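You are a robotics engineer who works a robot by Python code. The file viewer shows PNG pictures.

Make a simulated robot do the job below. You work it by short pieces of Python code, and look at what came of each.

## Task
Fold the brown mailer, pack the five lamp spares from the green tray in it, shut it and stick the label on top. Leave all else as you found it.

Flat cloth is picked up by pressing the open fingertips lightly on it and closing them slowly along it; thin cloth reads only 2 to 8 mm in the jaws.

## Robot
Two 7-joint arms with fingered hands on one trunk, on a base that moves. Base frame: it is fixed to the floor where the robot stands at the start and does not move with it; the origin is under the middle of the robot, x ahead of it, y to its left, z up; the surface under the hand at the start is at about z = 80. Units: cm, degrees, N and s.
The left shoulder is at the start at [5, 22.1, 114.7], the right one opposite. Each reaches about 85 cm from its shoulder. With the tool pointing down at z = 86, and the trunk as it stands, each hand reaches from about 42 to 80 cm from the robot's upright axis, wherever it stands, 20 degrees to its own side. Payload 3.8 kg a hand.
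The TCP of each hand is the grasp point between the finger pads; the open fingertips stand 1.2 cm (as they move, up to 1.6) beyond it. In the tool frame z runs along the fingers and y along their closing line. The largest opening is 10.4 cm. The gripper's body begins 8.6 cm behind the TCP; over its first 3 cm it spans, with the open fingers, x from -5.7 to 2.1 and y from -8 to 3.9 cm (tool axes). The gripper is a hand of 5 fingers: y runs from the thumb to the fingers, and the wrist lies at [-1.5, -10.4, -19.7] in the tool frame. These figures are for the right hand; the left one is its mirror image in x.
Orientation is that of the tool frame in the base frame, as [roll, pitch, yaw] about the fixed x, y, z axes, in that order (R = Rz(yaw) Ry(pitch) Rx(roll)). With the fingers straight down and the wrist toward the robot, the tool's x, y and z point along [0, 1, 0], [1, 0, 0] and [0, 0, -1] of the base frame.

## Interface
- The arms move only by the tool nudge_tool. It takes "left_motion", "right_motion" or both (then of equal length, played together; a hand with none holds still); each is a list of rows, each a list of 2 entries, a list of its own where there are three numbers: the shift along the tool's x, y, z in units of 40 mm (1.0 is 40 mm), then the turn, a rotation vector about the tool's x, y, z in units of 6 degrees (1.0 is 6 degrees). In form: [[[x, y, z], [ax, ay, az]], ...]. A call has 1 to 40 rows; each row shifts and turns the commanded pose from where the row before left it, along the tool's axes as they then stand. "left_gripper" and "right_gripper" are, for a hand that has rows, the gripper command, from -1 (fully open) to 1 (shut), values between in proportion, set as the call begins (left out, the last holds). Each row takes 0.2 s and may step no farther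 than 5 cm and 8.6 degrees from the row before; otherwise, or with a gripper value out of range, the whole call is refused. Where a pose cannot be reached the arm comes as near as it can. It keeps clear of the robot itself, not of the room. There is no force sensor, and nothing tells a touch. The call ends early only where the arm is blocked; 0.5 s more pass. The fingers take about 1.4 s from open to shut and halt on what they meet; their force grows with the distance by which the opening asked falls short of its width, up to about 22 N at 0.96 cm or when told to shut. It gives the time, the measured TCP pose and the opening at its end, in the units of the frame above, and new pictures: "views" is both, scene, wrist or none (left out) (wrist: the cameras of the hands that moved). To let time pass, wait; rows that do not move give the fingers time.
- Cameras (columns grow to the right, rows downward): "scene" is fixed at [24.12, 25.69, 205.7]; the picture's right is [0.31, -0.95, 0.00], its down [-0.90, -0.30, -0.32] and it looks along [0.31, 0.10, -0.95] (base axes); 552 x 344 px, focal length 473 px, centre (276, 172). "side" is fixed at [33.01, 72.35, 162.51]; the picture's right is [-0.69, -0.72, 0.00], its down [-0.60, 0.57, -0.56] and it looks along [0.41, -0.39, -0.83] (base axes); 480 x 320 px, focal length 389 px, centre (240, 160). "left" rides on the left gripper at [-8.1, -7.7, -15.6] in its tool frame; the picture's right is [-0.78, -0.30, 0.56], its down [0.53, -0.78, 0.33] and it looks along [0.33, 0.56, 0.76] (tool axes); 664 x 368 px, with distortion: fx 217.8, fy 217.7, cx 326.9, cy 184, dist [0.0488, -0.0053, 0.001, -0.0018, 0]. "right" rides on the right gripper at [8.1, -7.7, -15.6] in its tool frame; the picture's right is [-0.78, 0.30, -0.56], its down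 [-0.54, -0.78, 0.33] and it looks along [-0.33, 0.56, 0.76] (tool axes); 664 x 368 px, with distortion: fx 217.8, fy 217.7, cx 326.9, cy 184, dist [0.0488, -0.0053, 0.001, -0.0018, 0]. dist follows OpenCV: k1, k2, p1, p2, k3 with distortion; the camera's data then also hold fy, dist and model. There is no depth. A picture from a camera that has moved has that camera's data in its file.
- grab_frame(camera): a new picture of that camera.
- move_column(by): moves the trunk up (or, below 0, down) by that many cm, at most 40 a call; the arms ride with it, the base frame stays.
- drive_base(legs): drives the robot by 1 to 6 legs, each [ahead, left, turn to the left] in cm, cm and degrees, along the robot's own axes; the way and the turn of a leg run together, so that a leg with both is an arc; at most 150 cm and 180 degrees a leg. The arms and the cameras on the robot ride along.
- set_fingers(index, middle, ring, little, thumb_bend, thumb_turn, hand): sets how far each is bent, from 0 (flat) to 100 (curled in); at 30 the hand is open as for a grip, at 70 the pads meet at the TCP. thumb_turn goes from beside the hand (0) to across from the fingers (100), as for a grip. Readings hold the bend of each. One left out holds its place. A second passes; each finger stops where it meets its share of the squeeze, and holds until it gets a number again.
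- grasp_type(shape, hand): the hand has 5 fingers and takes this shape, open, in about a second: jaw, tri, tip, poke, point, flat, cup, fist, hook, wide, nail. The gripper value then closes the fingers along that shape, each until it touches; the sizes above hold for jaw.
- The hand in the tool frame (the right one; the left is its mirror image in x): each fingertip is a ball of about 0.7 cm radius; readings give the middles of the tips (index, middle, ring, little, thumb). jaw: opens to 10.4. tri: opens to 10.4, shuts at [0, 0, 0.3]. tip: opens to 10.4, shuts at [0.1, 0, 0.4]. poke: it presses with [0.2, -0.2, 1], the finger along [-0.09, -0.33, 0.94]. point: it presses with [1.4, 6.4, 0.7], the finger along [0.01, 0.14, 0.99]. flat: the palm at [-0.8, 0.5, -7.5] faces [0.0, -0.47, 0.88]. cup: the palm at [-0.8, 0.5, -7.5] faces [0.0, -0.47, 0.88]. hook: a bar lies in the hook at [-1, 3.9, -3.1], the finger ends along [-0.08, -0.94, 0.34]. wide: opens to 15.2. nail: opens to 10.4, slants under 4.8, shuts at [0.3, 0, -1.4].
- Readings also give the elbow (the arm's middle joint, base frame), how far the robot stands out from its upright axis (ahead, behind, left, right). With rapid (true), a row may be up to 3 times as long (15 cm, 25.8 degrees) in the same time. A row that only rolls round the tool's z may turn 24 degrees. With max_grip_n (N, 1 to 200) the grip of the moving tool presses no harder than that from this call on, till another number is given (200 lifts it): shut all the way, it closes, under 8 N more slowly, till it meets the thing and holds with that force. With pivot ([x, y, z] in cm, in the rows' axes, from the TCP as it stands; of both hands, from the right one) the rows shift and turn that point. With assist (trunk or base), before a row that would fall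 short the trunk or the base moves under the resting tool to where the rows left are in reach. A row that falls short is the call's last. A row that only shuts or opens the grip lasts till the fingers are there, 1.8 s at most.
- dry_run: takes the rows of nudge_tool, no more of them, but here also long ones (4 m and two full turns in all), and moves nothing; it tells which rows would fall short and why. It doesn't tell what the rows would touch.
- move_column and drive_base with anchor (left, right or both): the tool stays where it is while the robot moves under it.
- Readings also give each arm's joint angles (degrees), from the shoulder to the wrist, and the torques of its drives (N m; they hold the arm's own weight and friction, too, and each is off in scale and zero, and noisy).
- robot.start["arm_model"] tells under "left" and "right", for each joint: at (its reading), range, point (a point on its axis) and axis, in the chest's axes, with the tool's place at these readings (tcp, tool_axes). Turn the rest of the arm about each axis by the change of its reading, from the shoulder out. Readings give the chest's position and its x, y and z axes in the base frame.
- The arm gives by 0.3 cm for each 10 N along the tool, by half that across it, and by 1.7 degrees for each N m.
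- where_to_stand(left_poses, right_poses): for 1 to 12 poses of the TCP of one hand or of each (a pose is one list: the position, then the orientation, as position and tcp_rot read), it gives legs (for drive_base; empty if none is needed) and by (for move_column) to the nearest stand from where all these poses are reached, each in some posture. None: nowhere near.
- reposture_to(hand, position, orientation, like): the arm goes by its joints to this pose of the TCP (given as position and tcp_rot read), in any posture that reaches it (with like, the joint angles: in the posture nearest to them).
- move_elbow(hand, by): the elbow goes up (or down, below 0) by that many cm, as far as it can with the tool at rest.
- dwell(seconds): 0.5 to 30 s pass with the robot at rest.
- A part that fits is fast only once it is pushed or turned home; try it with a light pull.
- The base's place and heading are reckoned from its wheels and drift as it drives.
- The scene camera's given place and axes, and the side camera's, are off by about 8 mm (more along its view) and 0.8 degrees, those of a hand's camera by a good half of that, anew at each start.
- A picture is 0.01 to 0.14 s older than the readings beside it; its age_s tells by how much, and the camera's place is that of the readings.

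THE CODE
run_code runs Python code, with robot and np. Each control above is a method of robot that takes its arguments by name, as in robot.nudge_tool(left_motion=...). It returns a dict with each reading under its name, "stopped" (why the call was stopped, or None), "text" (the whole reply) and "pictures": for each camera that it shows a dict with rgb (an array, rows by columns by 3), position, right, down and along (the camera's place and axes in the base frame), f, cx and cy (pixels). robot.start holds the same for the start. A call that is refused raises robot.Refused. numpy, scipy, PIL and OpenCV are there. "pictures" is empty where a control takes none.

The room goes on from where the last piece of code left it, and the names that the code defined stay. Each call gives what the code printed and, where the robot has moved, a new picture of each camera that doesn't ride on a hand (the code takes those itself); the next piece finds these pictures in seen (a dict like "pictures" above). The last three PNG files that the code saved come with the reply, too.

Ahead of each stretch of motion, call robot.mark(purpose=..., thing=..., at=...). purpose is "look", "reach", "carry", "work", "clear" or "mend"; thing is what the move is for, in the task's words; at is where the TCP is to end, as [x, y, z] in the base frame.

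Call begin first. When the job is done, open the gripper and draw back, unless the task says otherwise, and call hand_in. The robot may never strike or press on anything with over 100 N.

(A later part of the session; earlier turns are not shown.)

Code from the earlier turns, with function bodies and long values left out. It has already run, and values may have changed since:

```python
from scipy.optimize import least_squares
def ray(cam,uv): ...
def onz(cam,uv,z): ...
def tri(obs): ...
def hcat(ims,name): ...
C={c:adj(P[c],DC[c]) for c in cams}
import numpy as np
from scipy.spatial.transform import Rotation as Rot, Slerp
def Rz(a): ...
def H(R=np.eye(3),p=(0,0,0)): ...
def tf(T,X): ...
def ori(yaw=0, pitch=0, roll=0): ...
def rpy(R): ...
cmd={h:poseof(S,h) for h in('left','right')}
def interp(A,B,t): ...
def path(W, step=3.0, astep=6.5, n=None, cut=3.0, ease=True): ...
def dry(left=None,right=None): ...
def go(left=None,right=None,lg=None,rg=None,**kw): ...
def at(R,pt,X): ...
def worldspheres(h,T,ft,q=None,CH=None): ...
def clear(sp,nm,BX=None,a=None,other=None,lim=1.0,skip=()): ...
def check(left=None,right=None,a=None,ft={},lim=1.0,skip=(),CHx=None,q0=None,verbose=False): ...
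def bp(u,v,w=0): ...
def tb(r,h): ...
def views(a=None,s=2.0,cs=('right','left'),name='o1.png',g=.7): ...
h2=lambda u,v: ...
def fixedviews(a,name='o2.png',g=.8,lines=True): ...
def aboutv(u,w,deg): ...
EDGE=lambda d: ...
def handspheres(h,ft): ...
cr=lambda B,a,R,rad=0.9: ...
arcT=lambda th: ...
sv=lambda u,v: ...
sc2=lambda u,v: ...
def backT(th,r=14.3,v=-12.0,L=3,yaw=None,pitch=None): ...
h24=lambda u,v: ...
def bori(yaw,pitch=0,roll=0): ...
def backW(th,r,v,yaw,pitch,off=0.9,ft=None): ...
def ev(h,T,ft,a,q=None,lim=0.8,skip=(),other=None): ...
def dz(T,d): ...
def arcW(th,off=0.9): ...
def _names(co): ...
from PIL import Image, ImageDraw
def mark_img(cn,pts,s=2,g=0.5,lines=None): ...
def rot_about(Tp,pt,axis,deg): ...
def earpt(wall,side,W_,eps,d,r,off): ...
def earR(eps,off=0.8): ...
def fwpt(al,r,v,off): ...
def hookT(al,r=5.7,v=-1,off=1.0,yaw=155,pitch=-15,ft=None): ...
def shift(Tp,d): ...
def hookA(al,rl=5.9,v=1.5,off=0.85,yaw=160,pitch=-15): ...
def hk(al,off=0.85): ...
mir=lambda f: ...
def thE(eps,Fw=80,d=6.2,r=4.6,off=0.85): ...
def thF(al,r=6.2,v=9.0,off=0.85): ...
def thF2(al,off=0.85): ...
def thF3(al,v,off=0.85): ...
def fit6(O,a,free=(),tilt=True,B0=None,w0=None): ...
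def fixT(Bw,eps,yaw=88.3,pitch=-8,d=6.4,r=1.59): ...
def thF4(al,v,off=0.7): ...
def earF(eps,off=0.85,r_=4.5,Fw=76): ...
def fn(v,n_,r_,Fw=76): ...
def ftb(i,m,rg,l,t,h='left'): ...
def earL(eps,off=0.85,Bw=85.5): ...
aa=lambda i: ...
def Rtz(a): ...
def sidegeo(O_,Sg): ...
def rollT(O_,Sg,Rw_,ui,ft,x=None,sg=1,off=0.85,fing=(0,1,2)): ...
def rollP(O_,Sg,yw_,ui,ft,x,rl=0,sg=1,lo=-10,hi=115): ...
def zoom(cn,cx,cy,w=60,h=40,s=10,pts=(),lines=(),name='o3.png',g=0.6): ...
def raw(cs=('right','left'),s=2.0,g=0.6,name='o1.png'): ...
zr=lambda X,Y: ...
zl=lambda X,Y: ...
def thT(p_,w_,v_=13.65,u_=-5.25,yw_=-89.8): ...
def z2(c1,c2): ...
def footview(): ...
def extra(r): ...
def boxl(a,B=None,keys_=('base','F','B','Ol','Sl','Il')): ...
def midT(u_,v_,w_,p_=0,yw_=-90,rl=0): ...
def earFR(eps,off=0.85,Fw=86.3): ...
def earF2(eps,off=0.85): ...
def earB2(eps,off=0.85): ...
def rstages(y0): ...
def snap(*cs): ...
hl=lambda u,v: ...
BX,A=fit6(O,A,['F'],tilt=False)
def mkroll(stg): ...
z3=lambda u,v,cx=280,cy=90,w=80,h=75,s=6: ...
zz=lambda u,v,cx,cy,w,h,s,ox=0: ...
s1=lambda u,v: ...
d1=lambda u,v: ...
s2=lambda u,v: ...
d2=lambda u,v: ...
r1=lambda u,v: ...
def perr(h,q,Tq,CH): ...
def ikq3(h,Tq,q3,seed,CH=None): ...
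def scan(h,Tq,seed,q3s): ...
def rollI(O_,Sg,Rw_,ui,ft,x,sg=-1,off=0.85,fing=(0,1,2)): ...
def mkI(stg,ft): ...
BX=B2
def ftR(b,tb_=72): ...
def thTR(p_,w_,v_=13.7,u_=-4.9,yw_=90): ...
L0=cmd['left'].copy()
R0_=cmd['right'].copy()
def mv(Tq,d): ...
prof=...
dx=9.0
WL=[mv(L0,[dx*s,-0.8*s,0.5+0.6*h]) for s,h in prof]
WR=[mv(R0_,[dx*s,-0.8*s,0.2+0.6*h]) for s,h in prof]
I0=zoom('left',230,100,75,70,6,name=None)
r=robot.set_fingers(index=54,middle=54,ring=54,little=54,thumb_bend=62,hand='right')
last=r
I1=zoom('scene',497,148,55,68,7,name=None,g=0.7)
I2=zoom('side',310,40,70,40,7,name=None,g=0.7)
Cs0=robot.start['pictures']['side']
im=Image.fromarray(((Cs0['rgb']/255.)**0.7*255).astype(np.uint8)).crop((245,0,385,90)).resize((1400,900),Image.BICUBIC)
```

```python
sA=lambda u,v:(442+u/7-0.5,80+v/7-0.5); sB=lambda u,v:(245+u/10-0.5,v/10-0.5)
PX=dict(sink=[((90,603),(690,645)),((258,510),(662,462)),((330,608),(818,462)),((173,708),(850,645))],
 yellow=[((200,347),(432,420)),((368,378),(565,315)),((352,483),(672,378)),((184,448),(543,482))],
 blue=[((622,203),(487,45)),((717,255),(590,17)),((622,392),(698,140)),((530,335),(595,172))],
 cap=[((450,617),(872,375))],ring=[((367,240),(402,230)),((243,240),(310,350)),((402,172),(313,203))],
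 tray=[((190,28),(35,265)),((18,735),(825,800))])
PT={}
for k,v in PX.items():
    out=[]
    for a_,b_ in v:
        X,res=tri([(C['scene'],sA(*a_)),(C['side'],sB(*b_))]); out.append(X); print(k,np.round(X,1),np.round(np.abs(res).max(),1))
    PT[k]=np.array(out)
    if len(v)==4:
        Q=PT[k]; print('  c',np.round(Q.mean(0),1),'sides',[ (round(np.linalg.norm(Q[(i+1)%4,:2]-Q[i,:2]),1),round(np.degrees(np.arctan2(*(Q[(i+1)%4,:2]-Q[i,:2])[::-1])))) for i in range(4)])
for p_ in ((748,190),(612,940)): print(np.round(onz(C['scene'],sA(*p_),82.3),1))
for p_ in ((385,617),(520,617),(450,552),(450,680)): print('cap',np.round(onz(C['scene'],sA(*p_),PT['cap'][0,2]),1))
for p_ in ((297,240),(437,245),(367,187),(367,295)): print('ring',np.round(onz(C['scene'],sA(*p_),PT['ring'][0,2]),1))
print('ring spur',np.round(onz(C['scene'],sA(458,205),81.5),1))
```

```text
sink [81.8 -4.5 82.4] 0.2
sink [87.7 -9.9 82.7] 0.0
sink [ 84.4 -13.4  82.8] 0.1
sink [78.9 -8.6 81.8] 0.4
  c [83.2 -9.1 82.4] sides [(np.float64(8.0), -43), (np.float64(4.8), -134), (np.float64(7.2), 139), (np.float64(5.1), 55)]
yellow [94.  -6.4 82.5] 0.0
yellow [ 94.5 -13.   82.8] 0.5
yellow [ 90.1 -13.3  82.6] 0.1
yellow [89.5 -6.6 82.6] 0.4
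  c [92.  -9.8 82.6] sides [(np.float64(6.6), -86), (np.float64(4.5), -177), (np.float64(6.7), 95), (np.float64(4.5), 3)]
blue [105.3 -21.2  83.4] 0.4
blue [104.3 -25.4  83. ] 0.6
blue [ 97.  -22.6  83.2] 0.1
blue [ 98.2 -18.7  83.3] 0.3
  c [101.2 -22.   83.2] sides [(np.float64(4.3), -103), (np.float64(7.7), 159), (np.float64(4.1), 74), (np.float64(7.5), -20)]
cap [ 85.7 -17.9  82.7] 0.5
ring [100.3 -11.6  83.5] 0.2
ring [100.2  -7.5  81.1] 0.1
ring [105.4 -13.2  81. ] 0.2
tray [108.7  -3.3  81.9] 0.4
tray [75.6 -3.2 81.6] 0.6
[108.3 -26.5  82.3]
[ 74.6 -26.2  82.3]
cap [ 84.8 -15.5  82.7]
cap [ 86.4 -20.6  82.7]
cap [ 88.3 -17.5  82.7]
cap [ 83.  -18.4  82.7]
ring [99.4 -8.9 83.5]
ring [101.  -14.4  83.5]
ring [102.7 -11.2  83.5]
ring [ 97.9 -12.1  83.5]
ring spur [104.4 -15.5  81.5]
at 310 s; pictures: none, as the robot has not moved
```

```python
def pl(Tq): return [round(float(x),1) for x in list(Tq[:3,3])+list(rpy(Tq[:3,:3]))]
def Ry_t(d): return Rot.from_euler('y',d,degrees=True).as_matrix()
print(pl(H(ori(0,0),(80,0,82))), np.round(ori(0,0)@Ry_t(20),2))
G=dict(sink=H(ori(48,0),(83.2,-9.1,81.8)),yellow=H(ori(4.5,0),(92,-9.8,81.8)),cap=H(ori(0,0),(85.6,-18,81.8)),ring=H(ori(30,5),(100.3,-11.6,82.5)),
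       blueL=H(ori(-20.5,5),(101.2,-22,82.2)),blueW=H(ori(69.5,0),(101.2,-22,82.2)))
for k,Tq in G.items():
    r_=robot.where_to_stand(right_poses=[pl(Tq)]); print(k,{a:b for a,b in r_.items() if a not in('pictures',)})
print(robot.start.keys())
```

```text
[80.0, 0.0, 82.0, 180.0, 0.0, 90.0] [[ 0.    1.    0.  ]
 [ 0.94  0.    0.34]
 [ 0.34  0.   -0.94]]
sink {'stopped': None, 'text': 'legs: [[30.0, -7.5, 0.0]]\nby: 0.0', 'legs': [[30.0, -7.5, 0.0]], 'by': 0.0}
yellow {'stopped': None, 'text': 'legs: [[30.0, 0.0, 0.0]]\nby: -10.0', 'legs': [[30.0, 0.0, 0.0]], 'by': -10.0}
cap {'stopped': None, 'text': 'legs: [[22.5, -7.5, 0.0]]\nby: -10.0', 'legs': [[22.5, -7.5, 0.0]], 'by': -10.0}
ring {'stopped': None, 'text': 'legs: [[37.5, -15.0, 0.0]]\nby: -10.0', 'legs': [[37.5, -15.0, 0.0]], 'by': -10.0}
blueL {'stopped': None, 'text': 'legs: [[37.5, -7.5, 0.0]]\nby: -10.0', 'legs': [[37.5, -7.5, 0.0]], 'by': -10.0}
blueW {'stopped': None, 'text': 'legs: [[37.5, -30.0, 0.0], [0.0, 0.0, 15.0]]\nby: -10.0', 'legs': [[37.5, -30.0, 0.0], [0.0, 0.0, 15.0]], 'by': -10.0}
dict_keys(['stopped', 'text', 'time_s', 'left_position', 'left_tcp_rot', 'left_finger_gap', 'left_shape', 'left_bend', 'left_fingertips', 'left_joint angles', 'left_joint torques', 'left_elbow', 'right_position', 'right_tcp_rot', 'right_finger_gap', 'right_shape', 'right_bend', 'right_fingertips', 'right_joint angles', 'right_joint torques', 'right_elbow', 'trunk travel left (down, up)', 'robot x, y, heading', 'stands out', 'chest position', 'chest axes', 'pictures', 'arm_model'])
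at 310 s; pictures: scene, side
```

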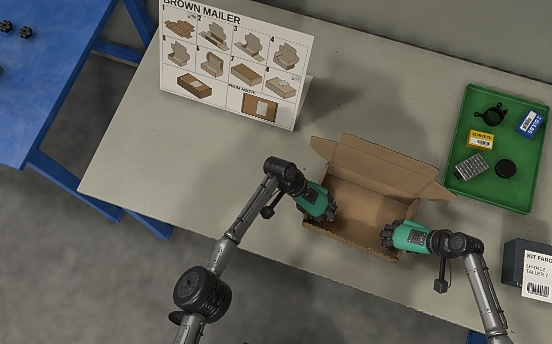

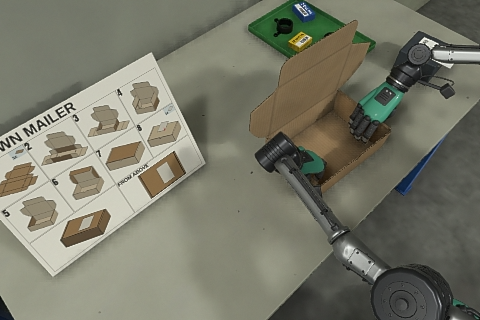

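```python
O=[('right',h2(567,422),'Or',-8.55,-12.78),('left',hl(748,1139),'Ol',-8.55,12.78),('right',h2(845,274),'base',8.45,12.55),('right',h2(822,575),'Or',8.55,-12.78),('left',hl(314,968),'B',16.0,-12.55)]
B2,a2=fit6(O,A,[],tilt=False); BX=B2
ftN=np.array(last['right_fingertips']); mid=ftN[1]
T0=cmd['right'].copy()
Rw=bori(90,0)
T1=mv(T0,[0,0,4.0]); T2=at(Rw,mid,bp(-3.0,-10.3,9.3)); T3=at(Rw,mid,bp(-0.5,-12.2,9.4)); T4=at(Rw,mid,bp(-0.3,-12.25,8.4)); T5=at(Rw,mid,bp(-0.3,-12.25,7.75))
Wp=[mv(T0,[0,0,1.5]),T1,interp(T1,T2,0.6),T2,T3,T4,interp(T4,T5,0.6),T5,T5]
check(right=Wp,a=A,ft={'right':ftN},lim=0.8,skip=('Ol','Il','Fl','Sl','base','table'))
t_=dry(right=Wp); print(t_[:100])
if t_.startswith('every'):
    robot.mark(purpose='work',thing='brown mailer right wall (press its top down)',at=list(np.round(T5[:3,3],1)))
    r=go(right=Wp); print(tb(r,'right'))
    snap('left','right','scene','side'); views(A)
    zoom('left',230,100,85,80,6)
```

```text
fit [60.31 16.91 -3.98  0.    0.    0.  ] []
 res [[-0.1, -0.0], [0.0, 0.0], [-0.1, 0.1], [0.2, 0.0], [0.1, 0.0]]
rows 9 ik err {'left': np.float64(0.0), 'right': np.float64(0.0)} end q {'left': [76, 8, -50, 30, 80, -85, -86], 'right': [91, 30, -88, 43, 123, -74, -78]}
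  r Sr/index_tip -0.65@7; r Ir/index_tip -0.60@8; r Sr/middle_tip -0.58@8; r Ir/middle_tip -0.53@8; r Sr/ring_tip -0.31@7; r Ir/ring_tip -0.30@8; r Or/middle_tip -0.15@8; r Or/index_tip -0.13@7; r Or/ring_tip 0.05@8; r Sr/index 0.28@8; r Ir/index 0.28@8; r Sr/middle 0.30@7; r Ir/middle 0.30@7; r Sr/ring 0.51@7; r Ir/ring 0.51@7; r Fr/index_tip 0.65@8; r Or/index 0.68@7; r Or/middle 0.72@7
every row is in reach
right fingertips at the last pose, as now bent (base frame): [[57.6, 4.9, 87.7
>> None ["right joints allow a turn about the tool's z of: [60.0, -10.0]"]
left [55.97, 29.61, 81.93] [-176.0, -0.1, -8.3] off [-0.16 -0.02  0.31] 0.9 gap 0.55 q [75, 9, -48, 32, 79, -85, -86]
right [57.93, 2.33, 88.26] [-179.9, -0.3, 176.2] off [0.04 0.24 0.03] 0.4 gap 3.28 q [94, 29, -98, 42, 132, -72, -80]
[[ -2.11 -11.85   7.67]
 [ -0.36 -11.84   7.55]
 [  1.24 -11.92   8.04]
 [  2.84 -11.69   9.21]
 [ -0.96 -16.54   7.75]]
at 313 s; pictures: scene, side, o1.png, o3.png
```

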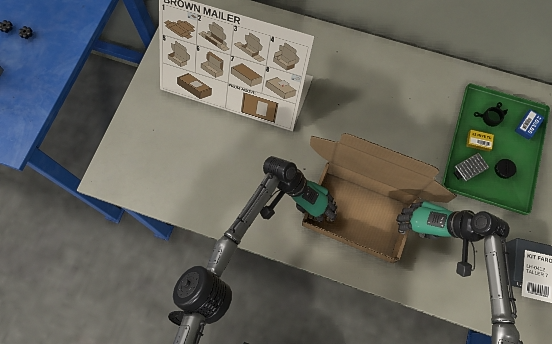

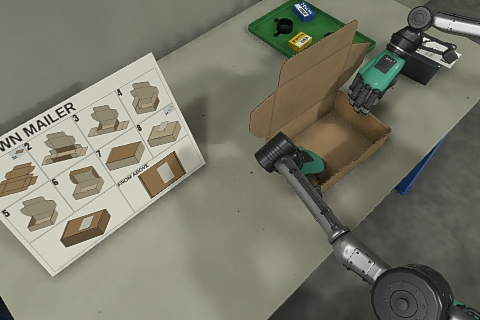

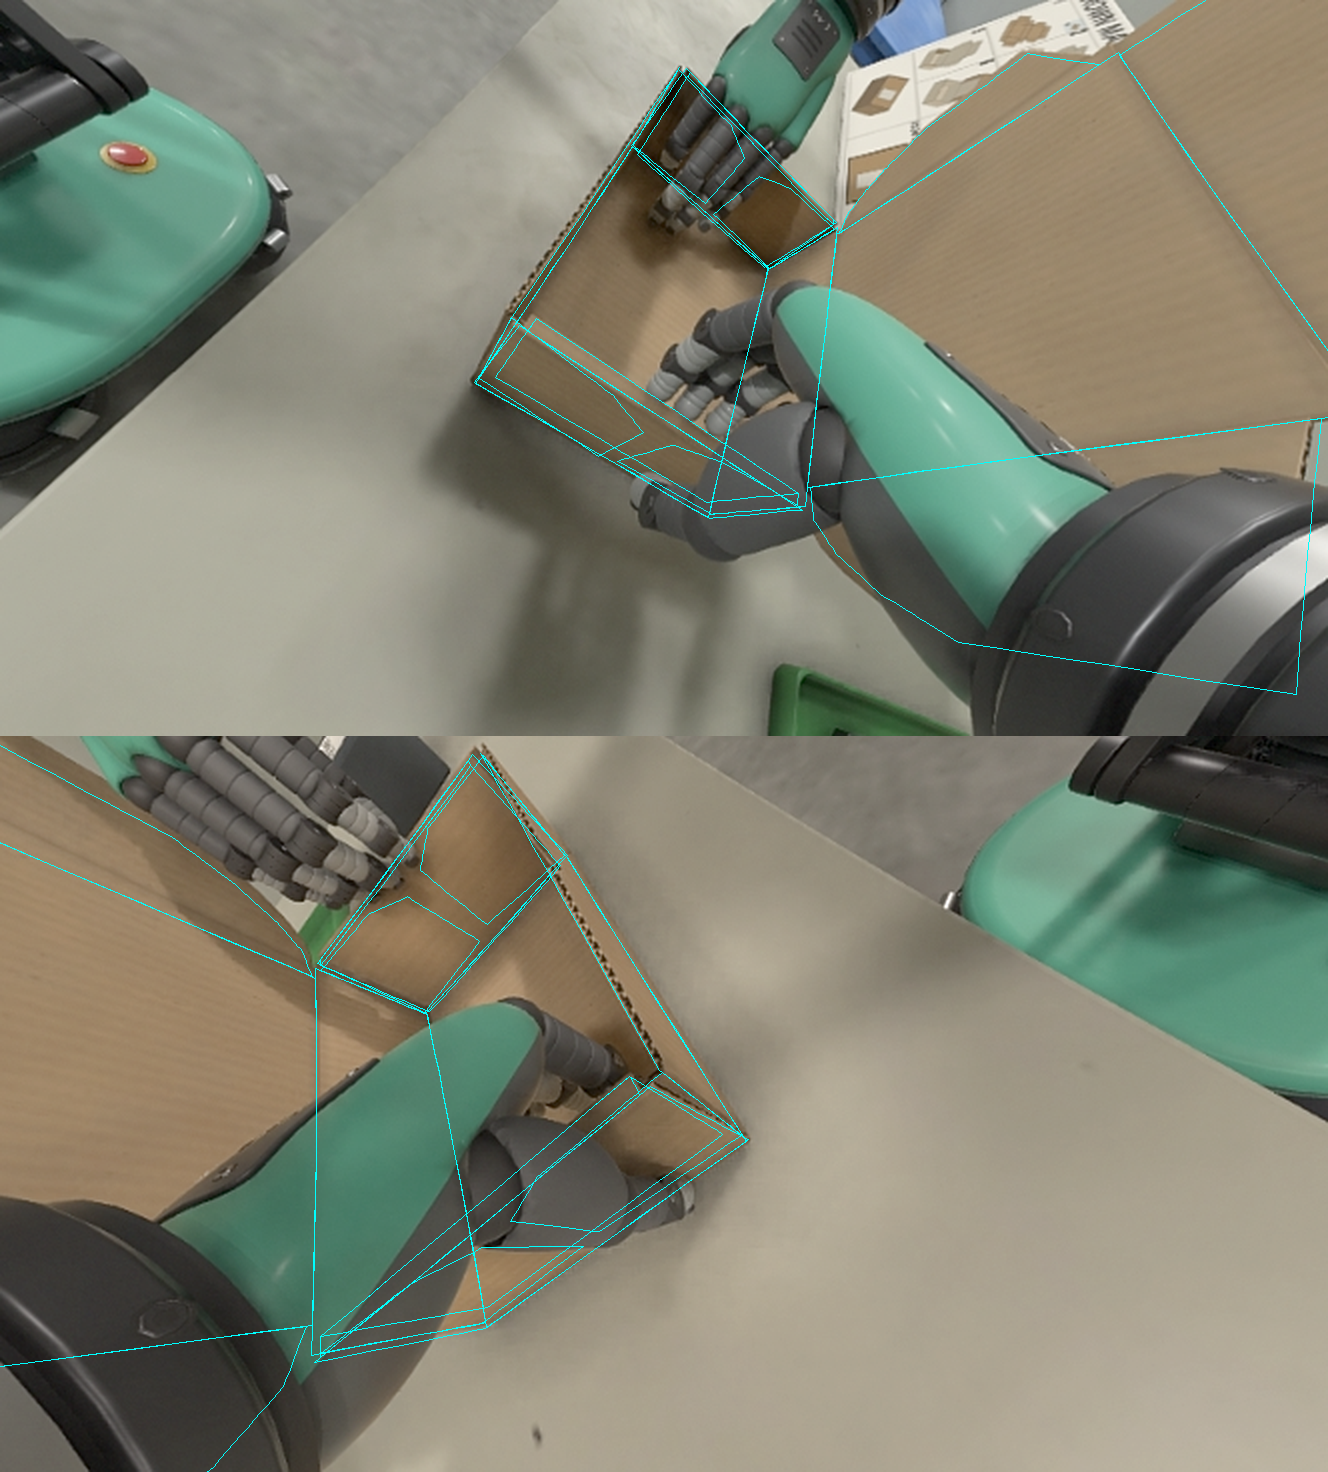

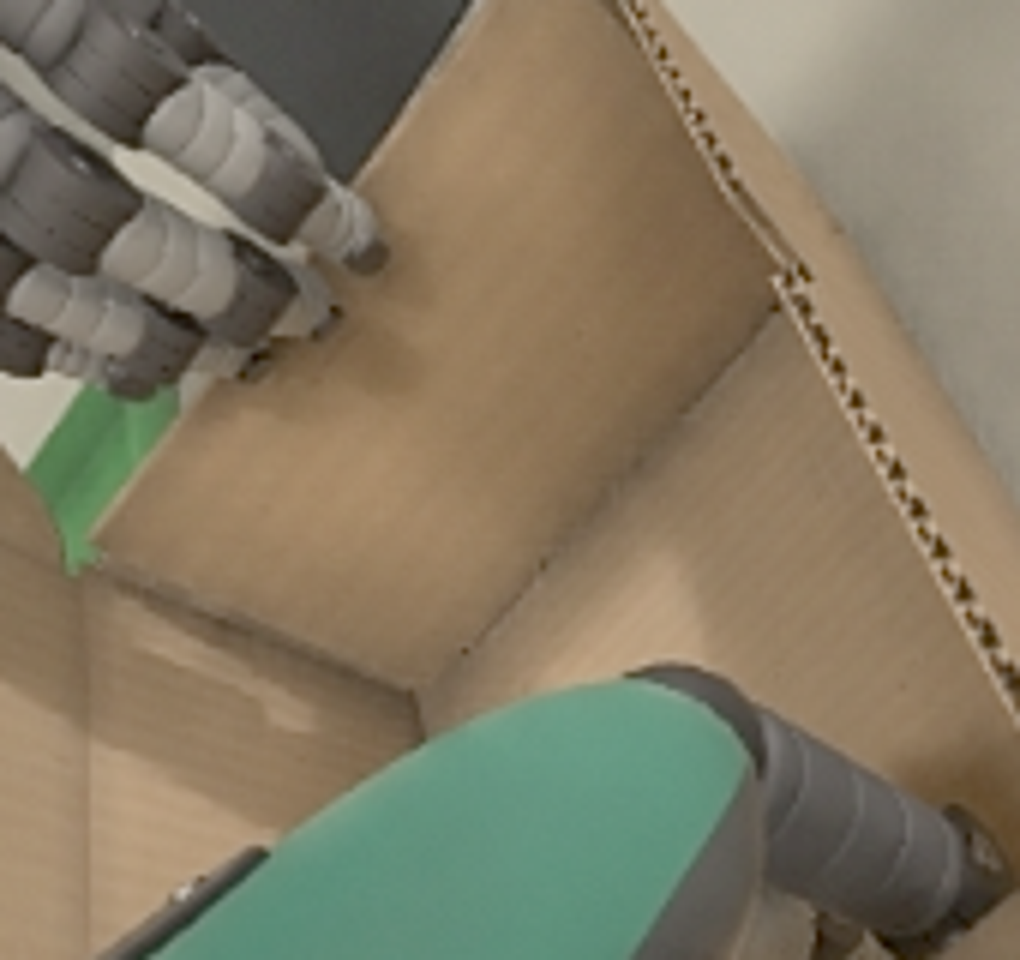

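```python
Ta=at(Rw,mid,bp(-0.3,-12.1,8.9)); Tb=at(Rw,mid,bp(-0.3,-12.9,9.0)); Tc_=at(Rw,mid,bp(-0.3,-12.9,8.4)); Td=at(Rw,mid,bp(-0.3,-12.9,7.7))
robot.mark(purpose='work',thing='brown mailer right wall (press its top down)',at=list(np.round(Td[:3,3],1)))
r=go(right=[Ta,Tb,Tc_,interp(Tc_,Td,0.6),Td]); print(tb(r,'right'))
snap('left','right','scene','side'); views(A)
zoom('left',230,100,85,80,6)
```

```text
>> None ["right joints allow a turn about the tool's z of: [60.0, -10.0]"]
left [55.91, 29.6, 81.94] [-175.9, -0.2, -8.2] off [-0.22 -0.03  0.32] 0.8 gap 0.51 q [75, 9, -48, 32, 79, -85, -86]
right [58.05, 1.58, 88.91] [179.3, -0.1, 176.0] off [0.2  0.14 0.73] 0.7 gap 3.07 q [94, 29, -96, 42, 131, -73, -81]
[[ -1.78 -12.85   8.38]
 [ -0.23 -12.67   8.25]
 [  1.42 -12.67   8.74]
 [  3.01 -12.46   9.92]
 [ -0.79 -17.27   8.38]]
at 314 s; pictures: scene, side, o1.png, o3.png
```

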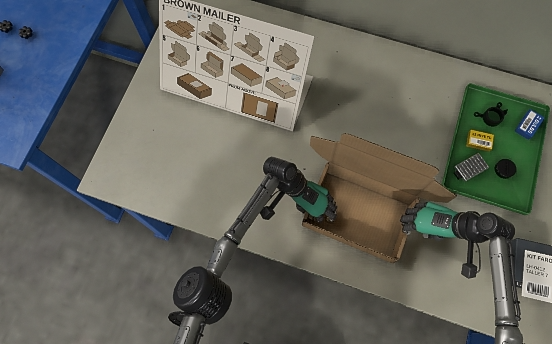

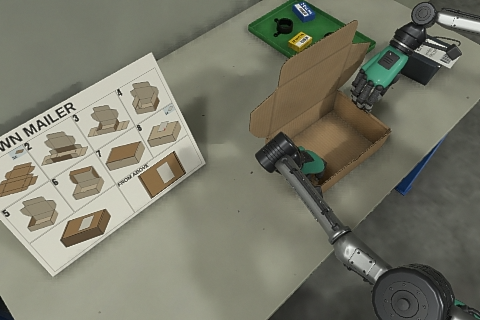

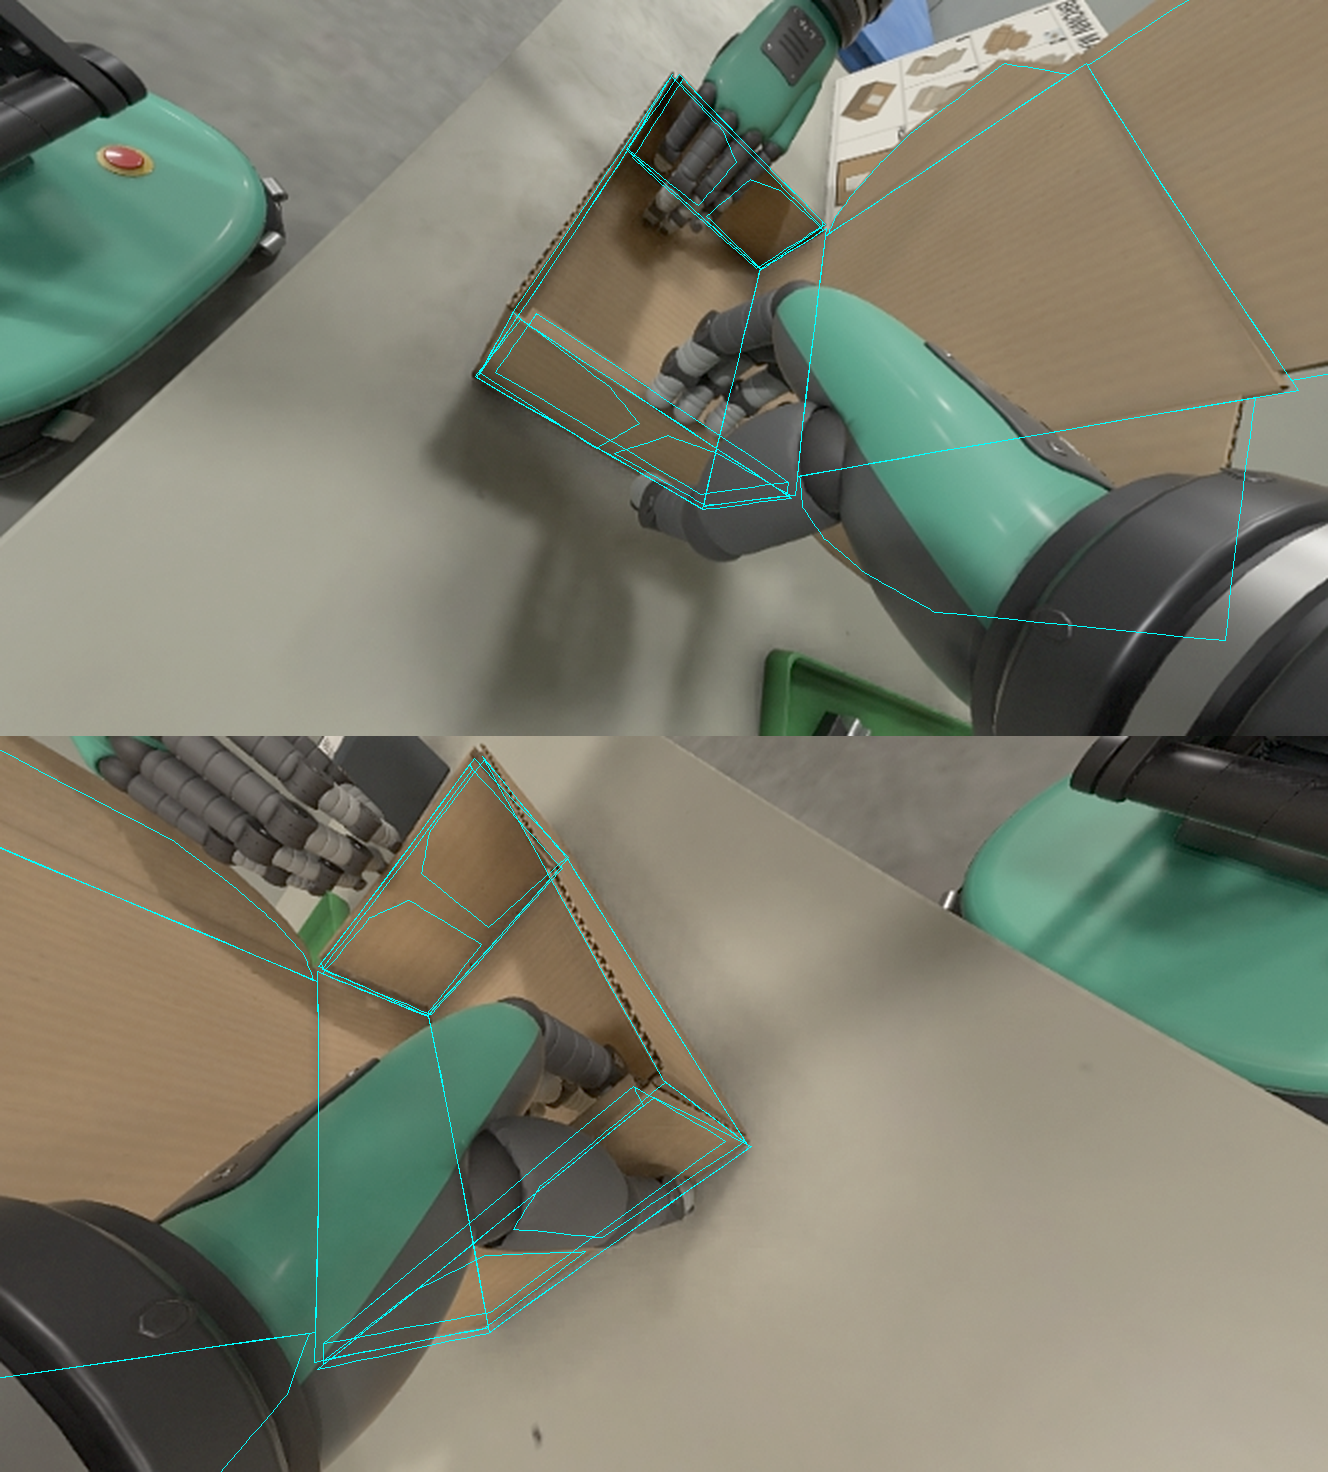

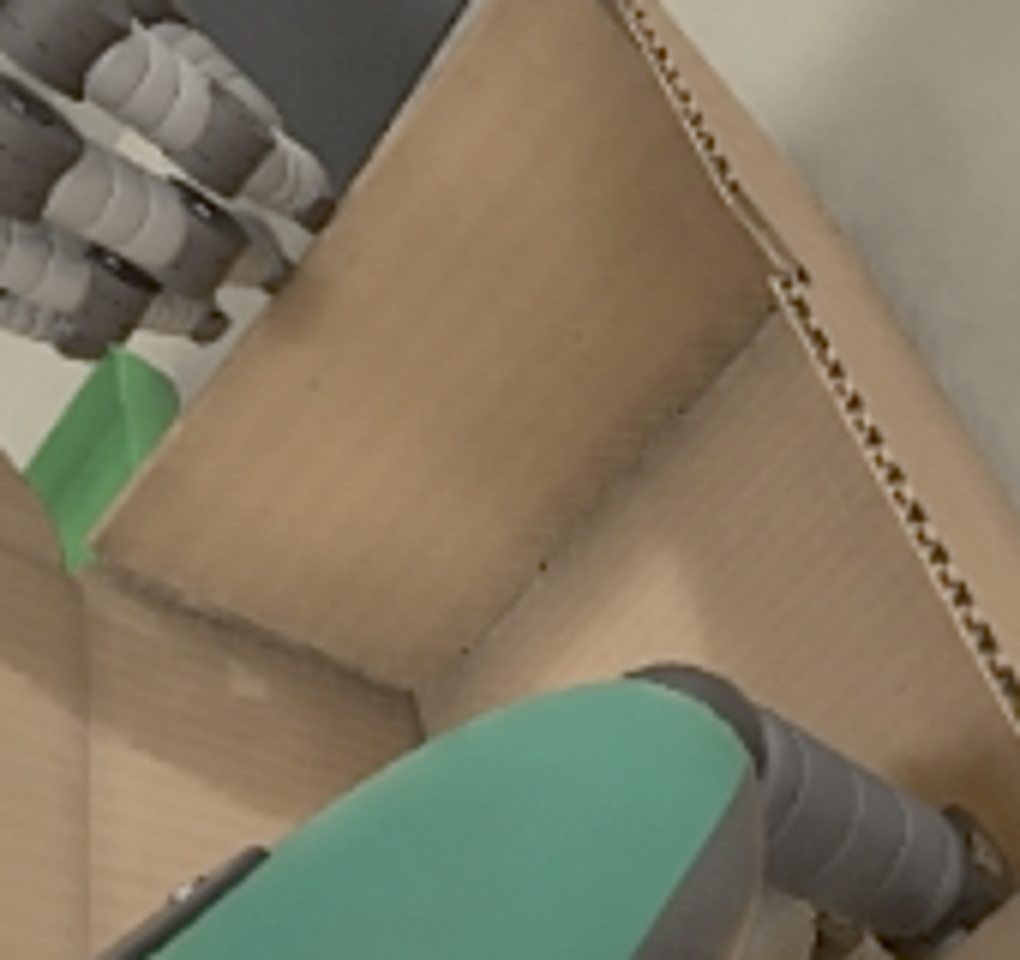

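```python
TL=H(ori(-90,22),(36,48,99)); TR=H(ori(-2,10),(36.5,-19,99))
L0=cmd['left'].copy(); R0_=cmd['right'].copy()
WL=[mv(L0,[0,0,1.5])]+path([mv(L0,[0,0,1.5]),mv(L0,[-0.5,0,11]),H(ori(-92,8),(47,38,98)),TL],step=3.8,astep=7.5,n=14)
WR=[mv(R0_,[0,0,0.0]),mv(R0_,[0,0,1.2])]+path([mv(R0_,[0,0,1.2]),mv(R0_,[-2,-1,6]),H(ori(50,4),(47,-8,98)),TR],step=3.8,astep=8,n=15)
WL=WL+[WL[-1]]*(len(WR)-len(WL))
ftj=ftb(30,30,30,30,30,'left')
check(left=WL,right=WR,a=A,ft={'left':ftj,'right':ftN},lim=1.0)
t_=dry(left=WL,right=WR); print(len(WL),t_[:200])
if t_.startswith('every'):
    robot.mark(purpose='clear',thing='brown mailer',at=list(np.round(TR[:3,3],1)))
    r=robot.grasp_type(shape='jaw',hand='left'); last=r; print(tb(r,'left'))
    r=go(left=WL,right=WR)
    snap('left','right','scene','side'); raw(); fixedviews(A)
```

```text
rows 17 ik err {'left': np.float64(0.0), 'right': np.float64(0.0)} end q {'left': [31, 67, -10, 98, 128, -89, -70], 'right': [101, 112, -89, 135, 68, -52, 34]}
  r Or/index_tip -0.69@0; r Sr/index_tip -0.69@0; r Or/middle_tip -0.62@0; r Sr/middle_tip -0.62@0; r Or/ring_tip -0.35@0; r Sr/ring_tip -0.35@0; r Ir/index_tip -0.01@0; r Ir/middle_tip 0.04@0; r Ir/ring_tip 0.06@0; r Sr/index 0.18@0; r Sr/middle 0.20@0; r Ir/index 0.23@0; r Ir/middle 0.24@0; r Or/index 0.27@0; r Or/middle 0.30@0; r Fr/index_tip 0.31@0; r Sr/ring 0.37@0; r Ir/ring 0.38@0; r Or/ring 0.51@0; r Sr/little_tip 0.83@0; r Or/little_tip 0.85@0; r Ir/little_tip 0.90@0; r Br/ring_tip 0.94@0; r Fr/middle_tip 0.99@0
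17 every row is in reach
left fingertips at the last pose, as now bent (base frame): [[35.3, 47.3, 99.4], [37.0, 42.7, 100.8], [38.5, 42.8, 101.2], [40.1, 43.7, 102.8], [35.7, 48.8, 98.2]]
right fingerti
[[-6.22  7.12  1.01]
 [-4.61  6.71  1.08]
 [-3.01  6.53  1.31]
 [-1.41  6.46  3.35]
 [-4.84 18.31  2.02]]
>> None ["left joints allow a turn about the tool's z of: [110.0, -260.0]", "right joints allow a turn about the tool's z of: [130.0, -200.0]"]
left [35.75, 48.26, 98.86] [157.9, 0.0, 0.0] off [-0.25  0.26 -0.14] 0.1 gap 10.43 q [28, 61, -3, 99, 123, -94, -67]
right [36.73, -18.83, 99.13] [170.2, 0.5, 87.9] off [0.23 0.17 0.13] 0.5 gap 3.23 q [120, 112, -104, 135, 66, -60, 31]
at 319 s; pictures: scene, side, o1.png, o2.png
```

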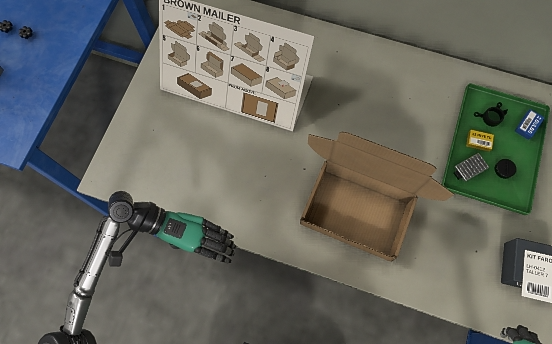

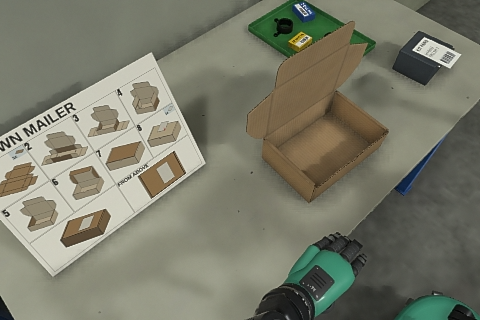

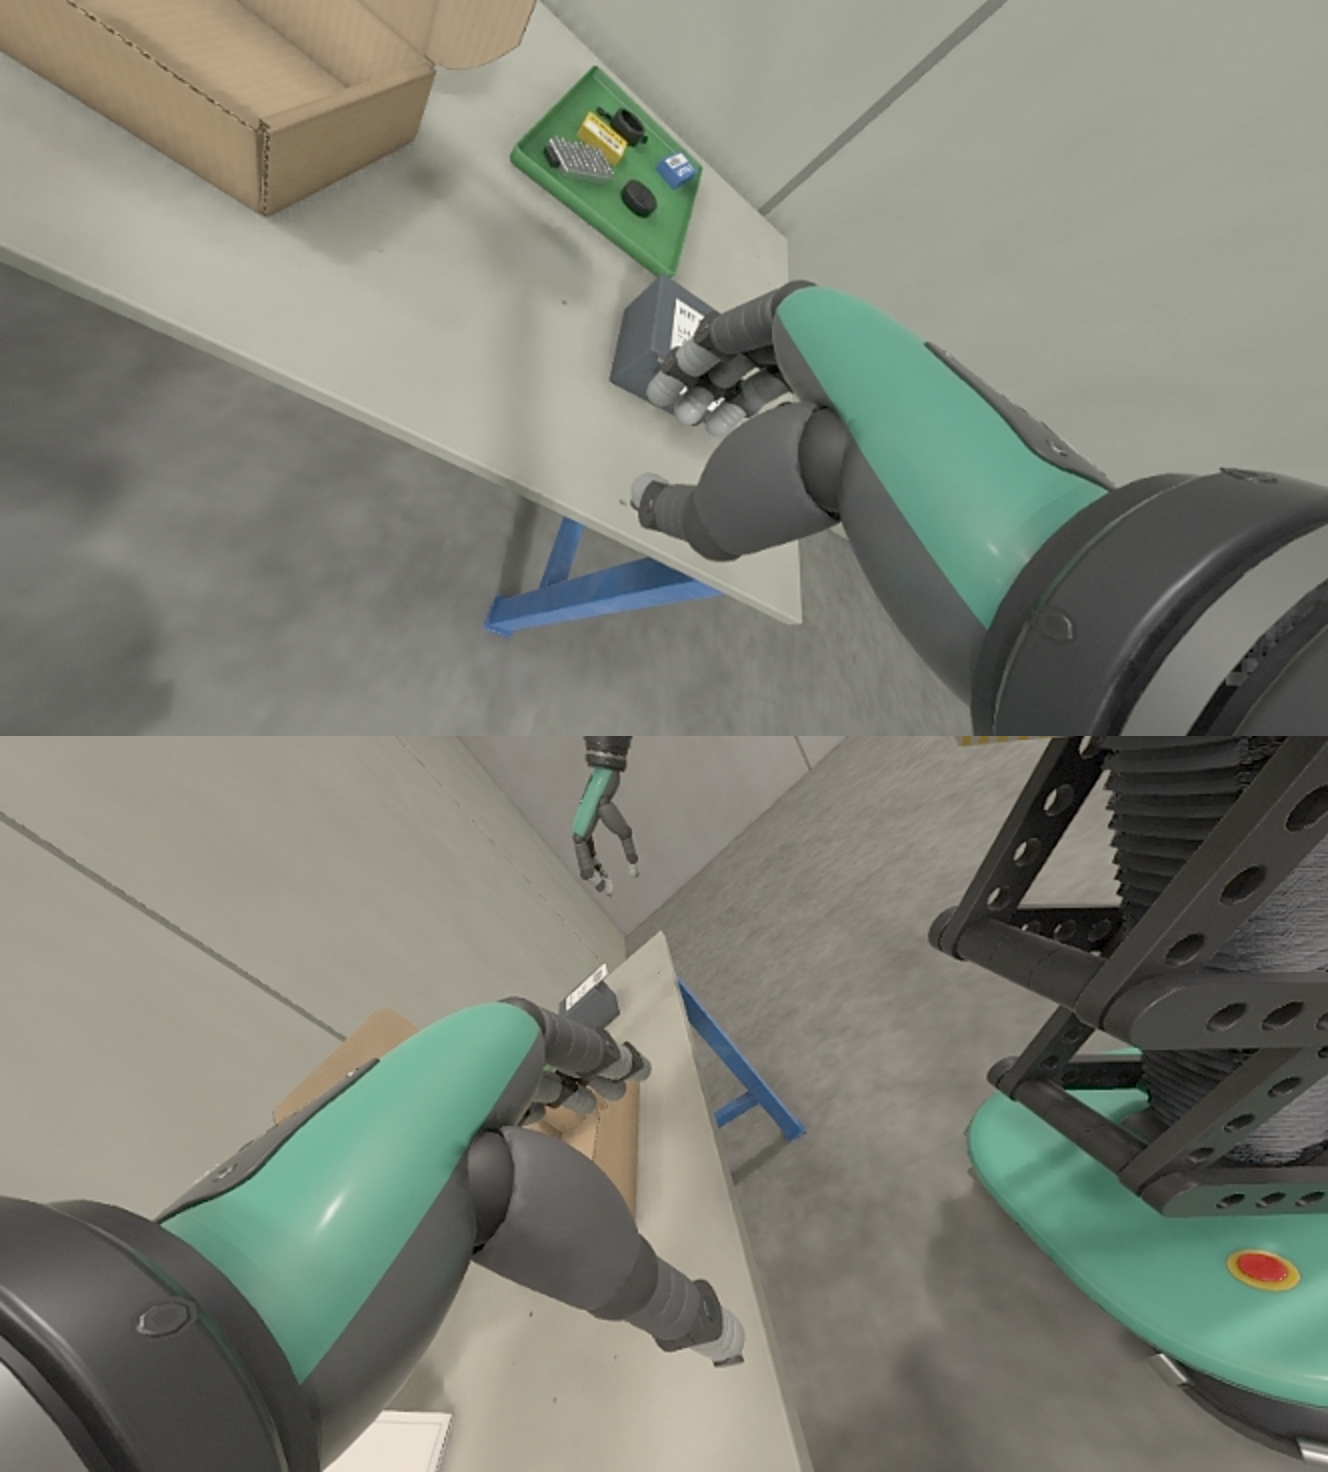

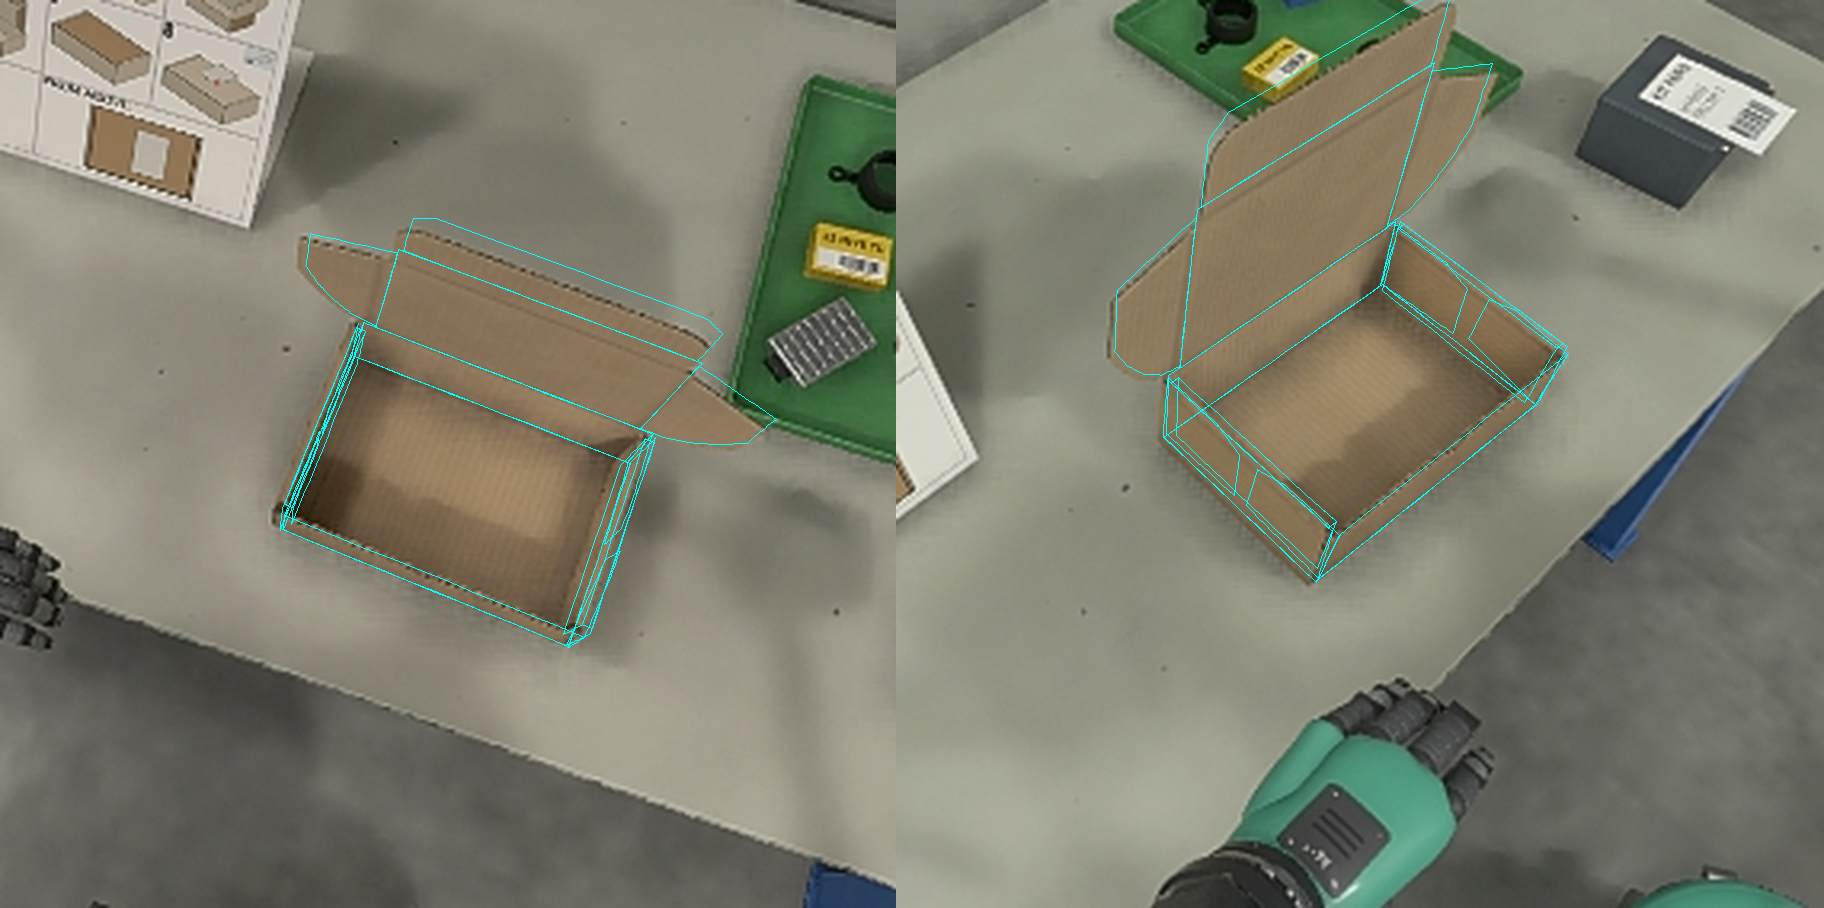

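```python
bx_,by_,bh_=last['robot x, y, heading']; RB=H(Rz(bh_),(bx_,by_,0)); RBi=np.linalg.inv(RB)
def sym(pa,pb,cn='left'):
    c=C[cn]; o=tf(RBi,np.array(c['position'],float)); da=RBi[:3,:3]@ray(c,pa); db=RBi[:3,:3]@ray(c,pb)
    f_=lambda t:(o+t[0]*da)-(o+t[1]*db)*[1,-1,1]
    s=least_squares(f_,[50,50]); return np.round(o+s.x[0]*da,1),np.round(o+s.x[1]*db,1),np.round(s.fun,1)
print('upper bar',sym(hl(943,932),hl(1135,1012)))
print('lower bar',sym(hl(1002,1073),hl(1170,1195)))
X,res=tri([(C['right'],h2(497,628)),(C['left'],hl(797,1135))]); print('leg foot',np.round(X,1),res)
print('foot side',np.round(onz(C['side'],sv(1612,555),0),1))
X,res=tri([(C['right'],h2(800,620)),(C['left'],hl(662,932))]); print('corner',np.round(X,1),res)
for p_ in ((968,1140),(985,1190),(1060,1275),(1150,1345),(1300,1425)):
    print('base rim',np.round(tf(RBi,onz(C['left'],hl(*p_),20)),1))
for p_ in ((1075,740),(1020,830)):
    c=C['left']; o=tf(RBi,np.array(c['position'],float)); d_=RBi[:3,:3]@ray(c,hl(*p_)); t=(-14-o[1])/d_[1]; print('link',np.round(o+t*d_,1))
print(last['stands out'])
```

```text
upper bar (array([ 14.4, -11.7,  73.8]), array([14.3, 11.7, 73.9]), array([ 0.1,  0. , -0.1]))
lower bar (array([ 14. , -11.9,  46.7]), array([14.2, 11.9, 46.6]), array([-0.2,  0. ,  0.1]))
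leg foot [ 45.9 -50.1  -2. ] [array([ 1. , -2.5]), array([ 1.3, -0.6])]
foot side [ 44.5 -47.3   0. ]
corner [ 40.8 -52.2  80.2] [array([-0.3,  1.2]), array([-0.4,  0.2])]
base rim [ 19.1 -23.4  20. ]
base rim [ 23.2 -12.4  20. ]
base rim [23.7  4.6 20. ]
base rim [21.6 15.4 20. ]
base rim [16.6 25.2 20. ]
link [ -2.2 -14.   82.3]
link [  3.7 -14.   77.7]
[48.5, 37.1, 54.6, 56.8]
at 319 s; pictures: none, as the robot has not moved
```

```python
robot.mark(purpose='reach',thing='lamp spares in the green tray',at=[73,-20,99])
r=robot.grasp_type(shape='tri',hand='right'); last=r
print(r['right_fingertips'],r['right_bend'],r['right_finger_gap'],r['right_shape'])
import inspect
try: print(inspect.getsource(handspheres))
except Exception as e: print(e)
sp,nm=worldspheres('right',np.eye(4),np.array(r['right_fingertips']),None) if False else (None,None)
hs=handspheres('right',np.array(r['right_fingertips'])) if len(inspect.signature(handspheres).parameters)>=2 else None
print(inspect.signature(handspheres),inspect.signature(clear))
try:
    for s_,n_ in zip(*hs): print(n_,np.round(s_,1))
except Exception as e: print(e,type(hs))
```

```text
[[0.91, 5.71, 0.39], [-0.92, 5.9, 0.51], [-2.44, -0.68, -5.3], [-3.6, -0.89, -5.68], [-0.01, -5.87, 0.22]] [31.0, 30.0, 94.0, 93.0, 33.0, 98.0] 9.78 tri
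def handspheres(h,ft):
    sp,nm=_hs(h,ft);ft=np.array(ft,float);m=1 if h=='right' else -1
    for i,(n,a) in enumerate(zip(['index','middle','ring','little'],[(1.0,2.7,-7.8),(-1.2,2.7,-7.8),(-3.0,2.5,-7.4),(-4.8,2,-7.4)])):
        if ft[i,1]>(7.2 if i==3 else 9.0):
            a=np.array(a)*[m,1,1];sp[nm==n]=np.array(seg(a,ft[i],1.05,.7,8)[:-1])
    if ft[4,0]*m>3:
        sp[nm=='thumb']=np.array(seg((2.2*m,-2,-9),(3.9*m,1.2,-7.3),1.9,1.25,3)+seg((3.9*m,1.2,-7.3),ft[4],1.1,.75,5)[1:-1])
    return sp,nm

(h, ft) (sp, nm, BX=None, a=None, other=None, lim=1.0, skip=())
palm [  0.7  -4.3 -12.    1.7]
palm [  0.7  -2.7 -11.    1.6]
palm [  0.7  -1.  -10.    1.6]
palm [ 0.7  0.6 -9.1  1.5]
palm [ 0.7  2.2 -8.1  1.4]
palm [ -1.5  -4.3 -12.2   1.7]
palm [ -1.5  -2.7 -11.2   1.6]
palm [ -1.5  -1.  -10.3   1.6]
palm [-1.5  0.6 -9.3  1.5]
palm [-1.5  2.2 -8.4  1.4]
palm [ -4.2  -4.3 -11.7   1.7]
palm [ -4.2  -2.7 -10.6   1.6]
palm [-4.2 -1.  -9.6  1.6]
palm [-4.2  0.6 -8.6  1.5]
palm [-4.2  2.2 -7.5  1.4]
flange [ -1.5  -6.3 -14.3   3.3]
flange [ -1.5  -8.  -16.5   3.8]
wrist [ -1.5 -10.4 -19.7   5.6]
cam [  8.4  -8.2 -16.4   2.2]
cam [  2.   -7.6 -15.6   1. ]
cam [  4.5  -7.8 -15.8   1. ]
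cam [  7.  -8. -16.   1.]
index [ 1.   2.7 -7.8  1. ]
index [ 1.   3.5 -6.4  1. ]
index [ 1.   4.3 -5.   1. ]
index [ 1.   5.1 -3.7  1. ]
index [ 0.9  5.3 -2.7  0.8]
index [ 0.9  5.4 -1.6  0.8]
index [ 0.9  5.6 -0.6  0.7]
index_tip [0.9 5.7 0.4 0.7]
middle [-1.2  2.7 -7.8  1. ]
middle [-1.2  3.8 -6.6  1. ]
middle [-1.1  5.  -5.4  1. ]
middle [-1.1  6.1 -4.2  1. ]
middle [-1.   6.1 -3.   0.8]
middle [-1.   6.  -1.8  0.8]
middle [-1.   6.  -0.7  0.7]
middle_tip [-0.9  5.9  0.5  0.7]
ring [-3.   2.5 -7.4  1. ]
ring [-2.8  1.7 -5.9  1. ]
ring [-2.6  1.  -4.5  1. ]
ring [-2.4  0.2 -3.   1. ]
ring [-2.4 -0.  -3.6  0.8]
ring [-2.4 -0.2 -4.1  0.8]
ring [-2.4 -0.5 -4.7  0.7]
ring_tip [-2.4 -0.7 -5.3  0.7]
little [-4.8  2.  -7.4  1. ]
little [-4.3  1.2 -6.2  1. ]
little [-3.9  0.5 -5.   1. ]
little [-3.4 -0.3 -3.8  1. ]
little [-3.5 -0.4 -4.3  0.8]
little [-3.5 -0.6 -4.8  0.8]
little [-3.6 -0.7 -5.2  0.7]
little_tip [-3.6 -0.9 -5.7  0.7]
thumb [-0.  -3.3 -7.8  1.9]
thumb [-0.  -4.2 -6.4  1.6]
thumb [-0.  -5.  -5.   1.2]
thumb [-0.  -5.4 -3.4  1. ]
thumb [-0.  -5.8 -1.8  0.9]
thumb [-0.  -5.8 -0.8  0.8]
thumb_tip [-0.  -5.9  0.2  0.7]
at 320 s; pictures: scene, side
```

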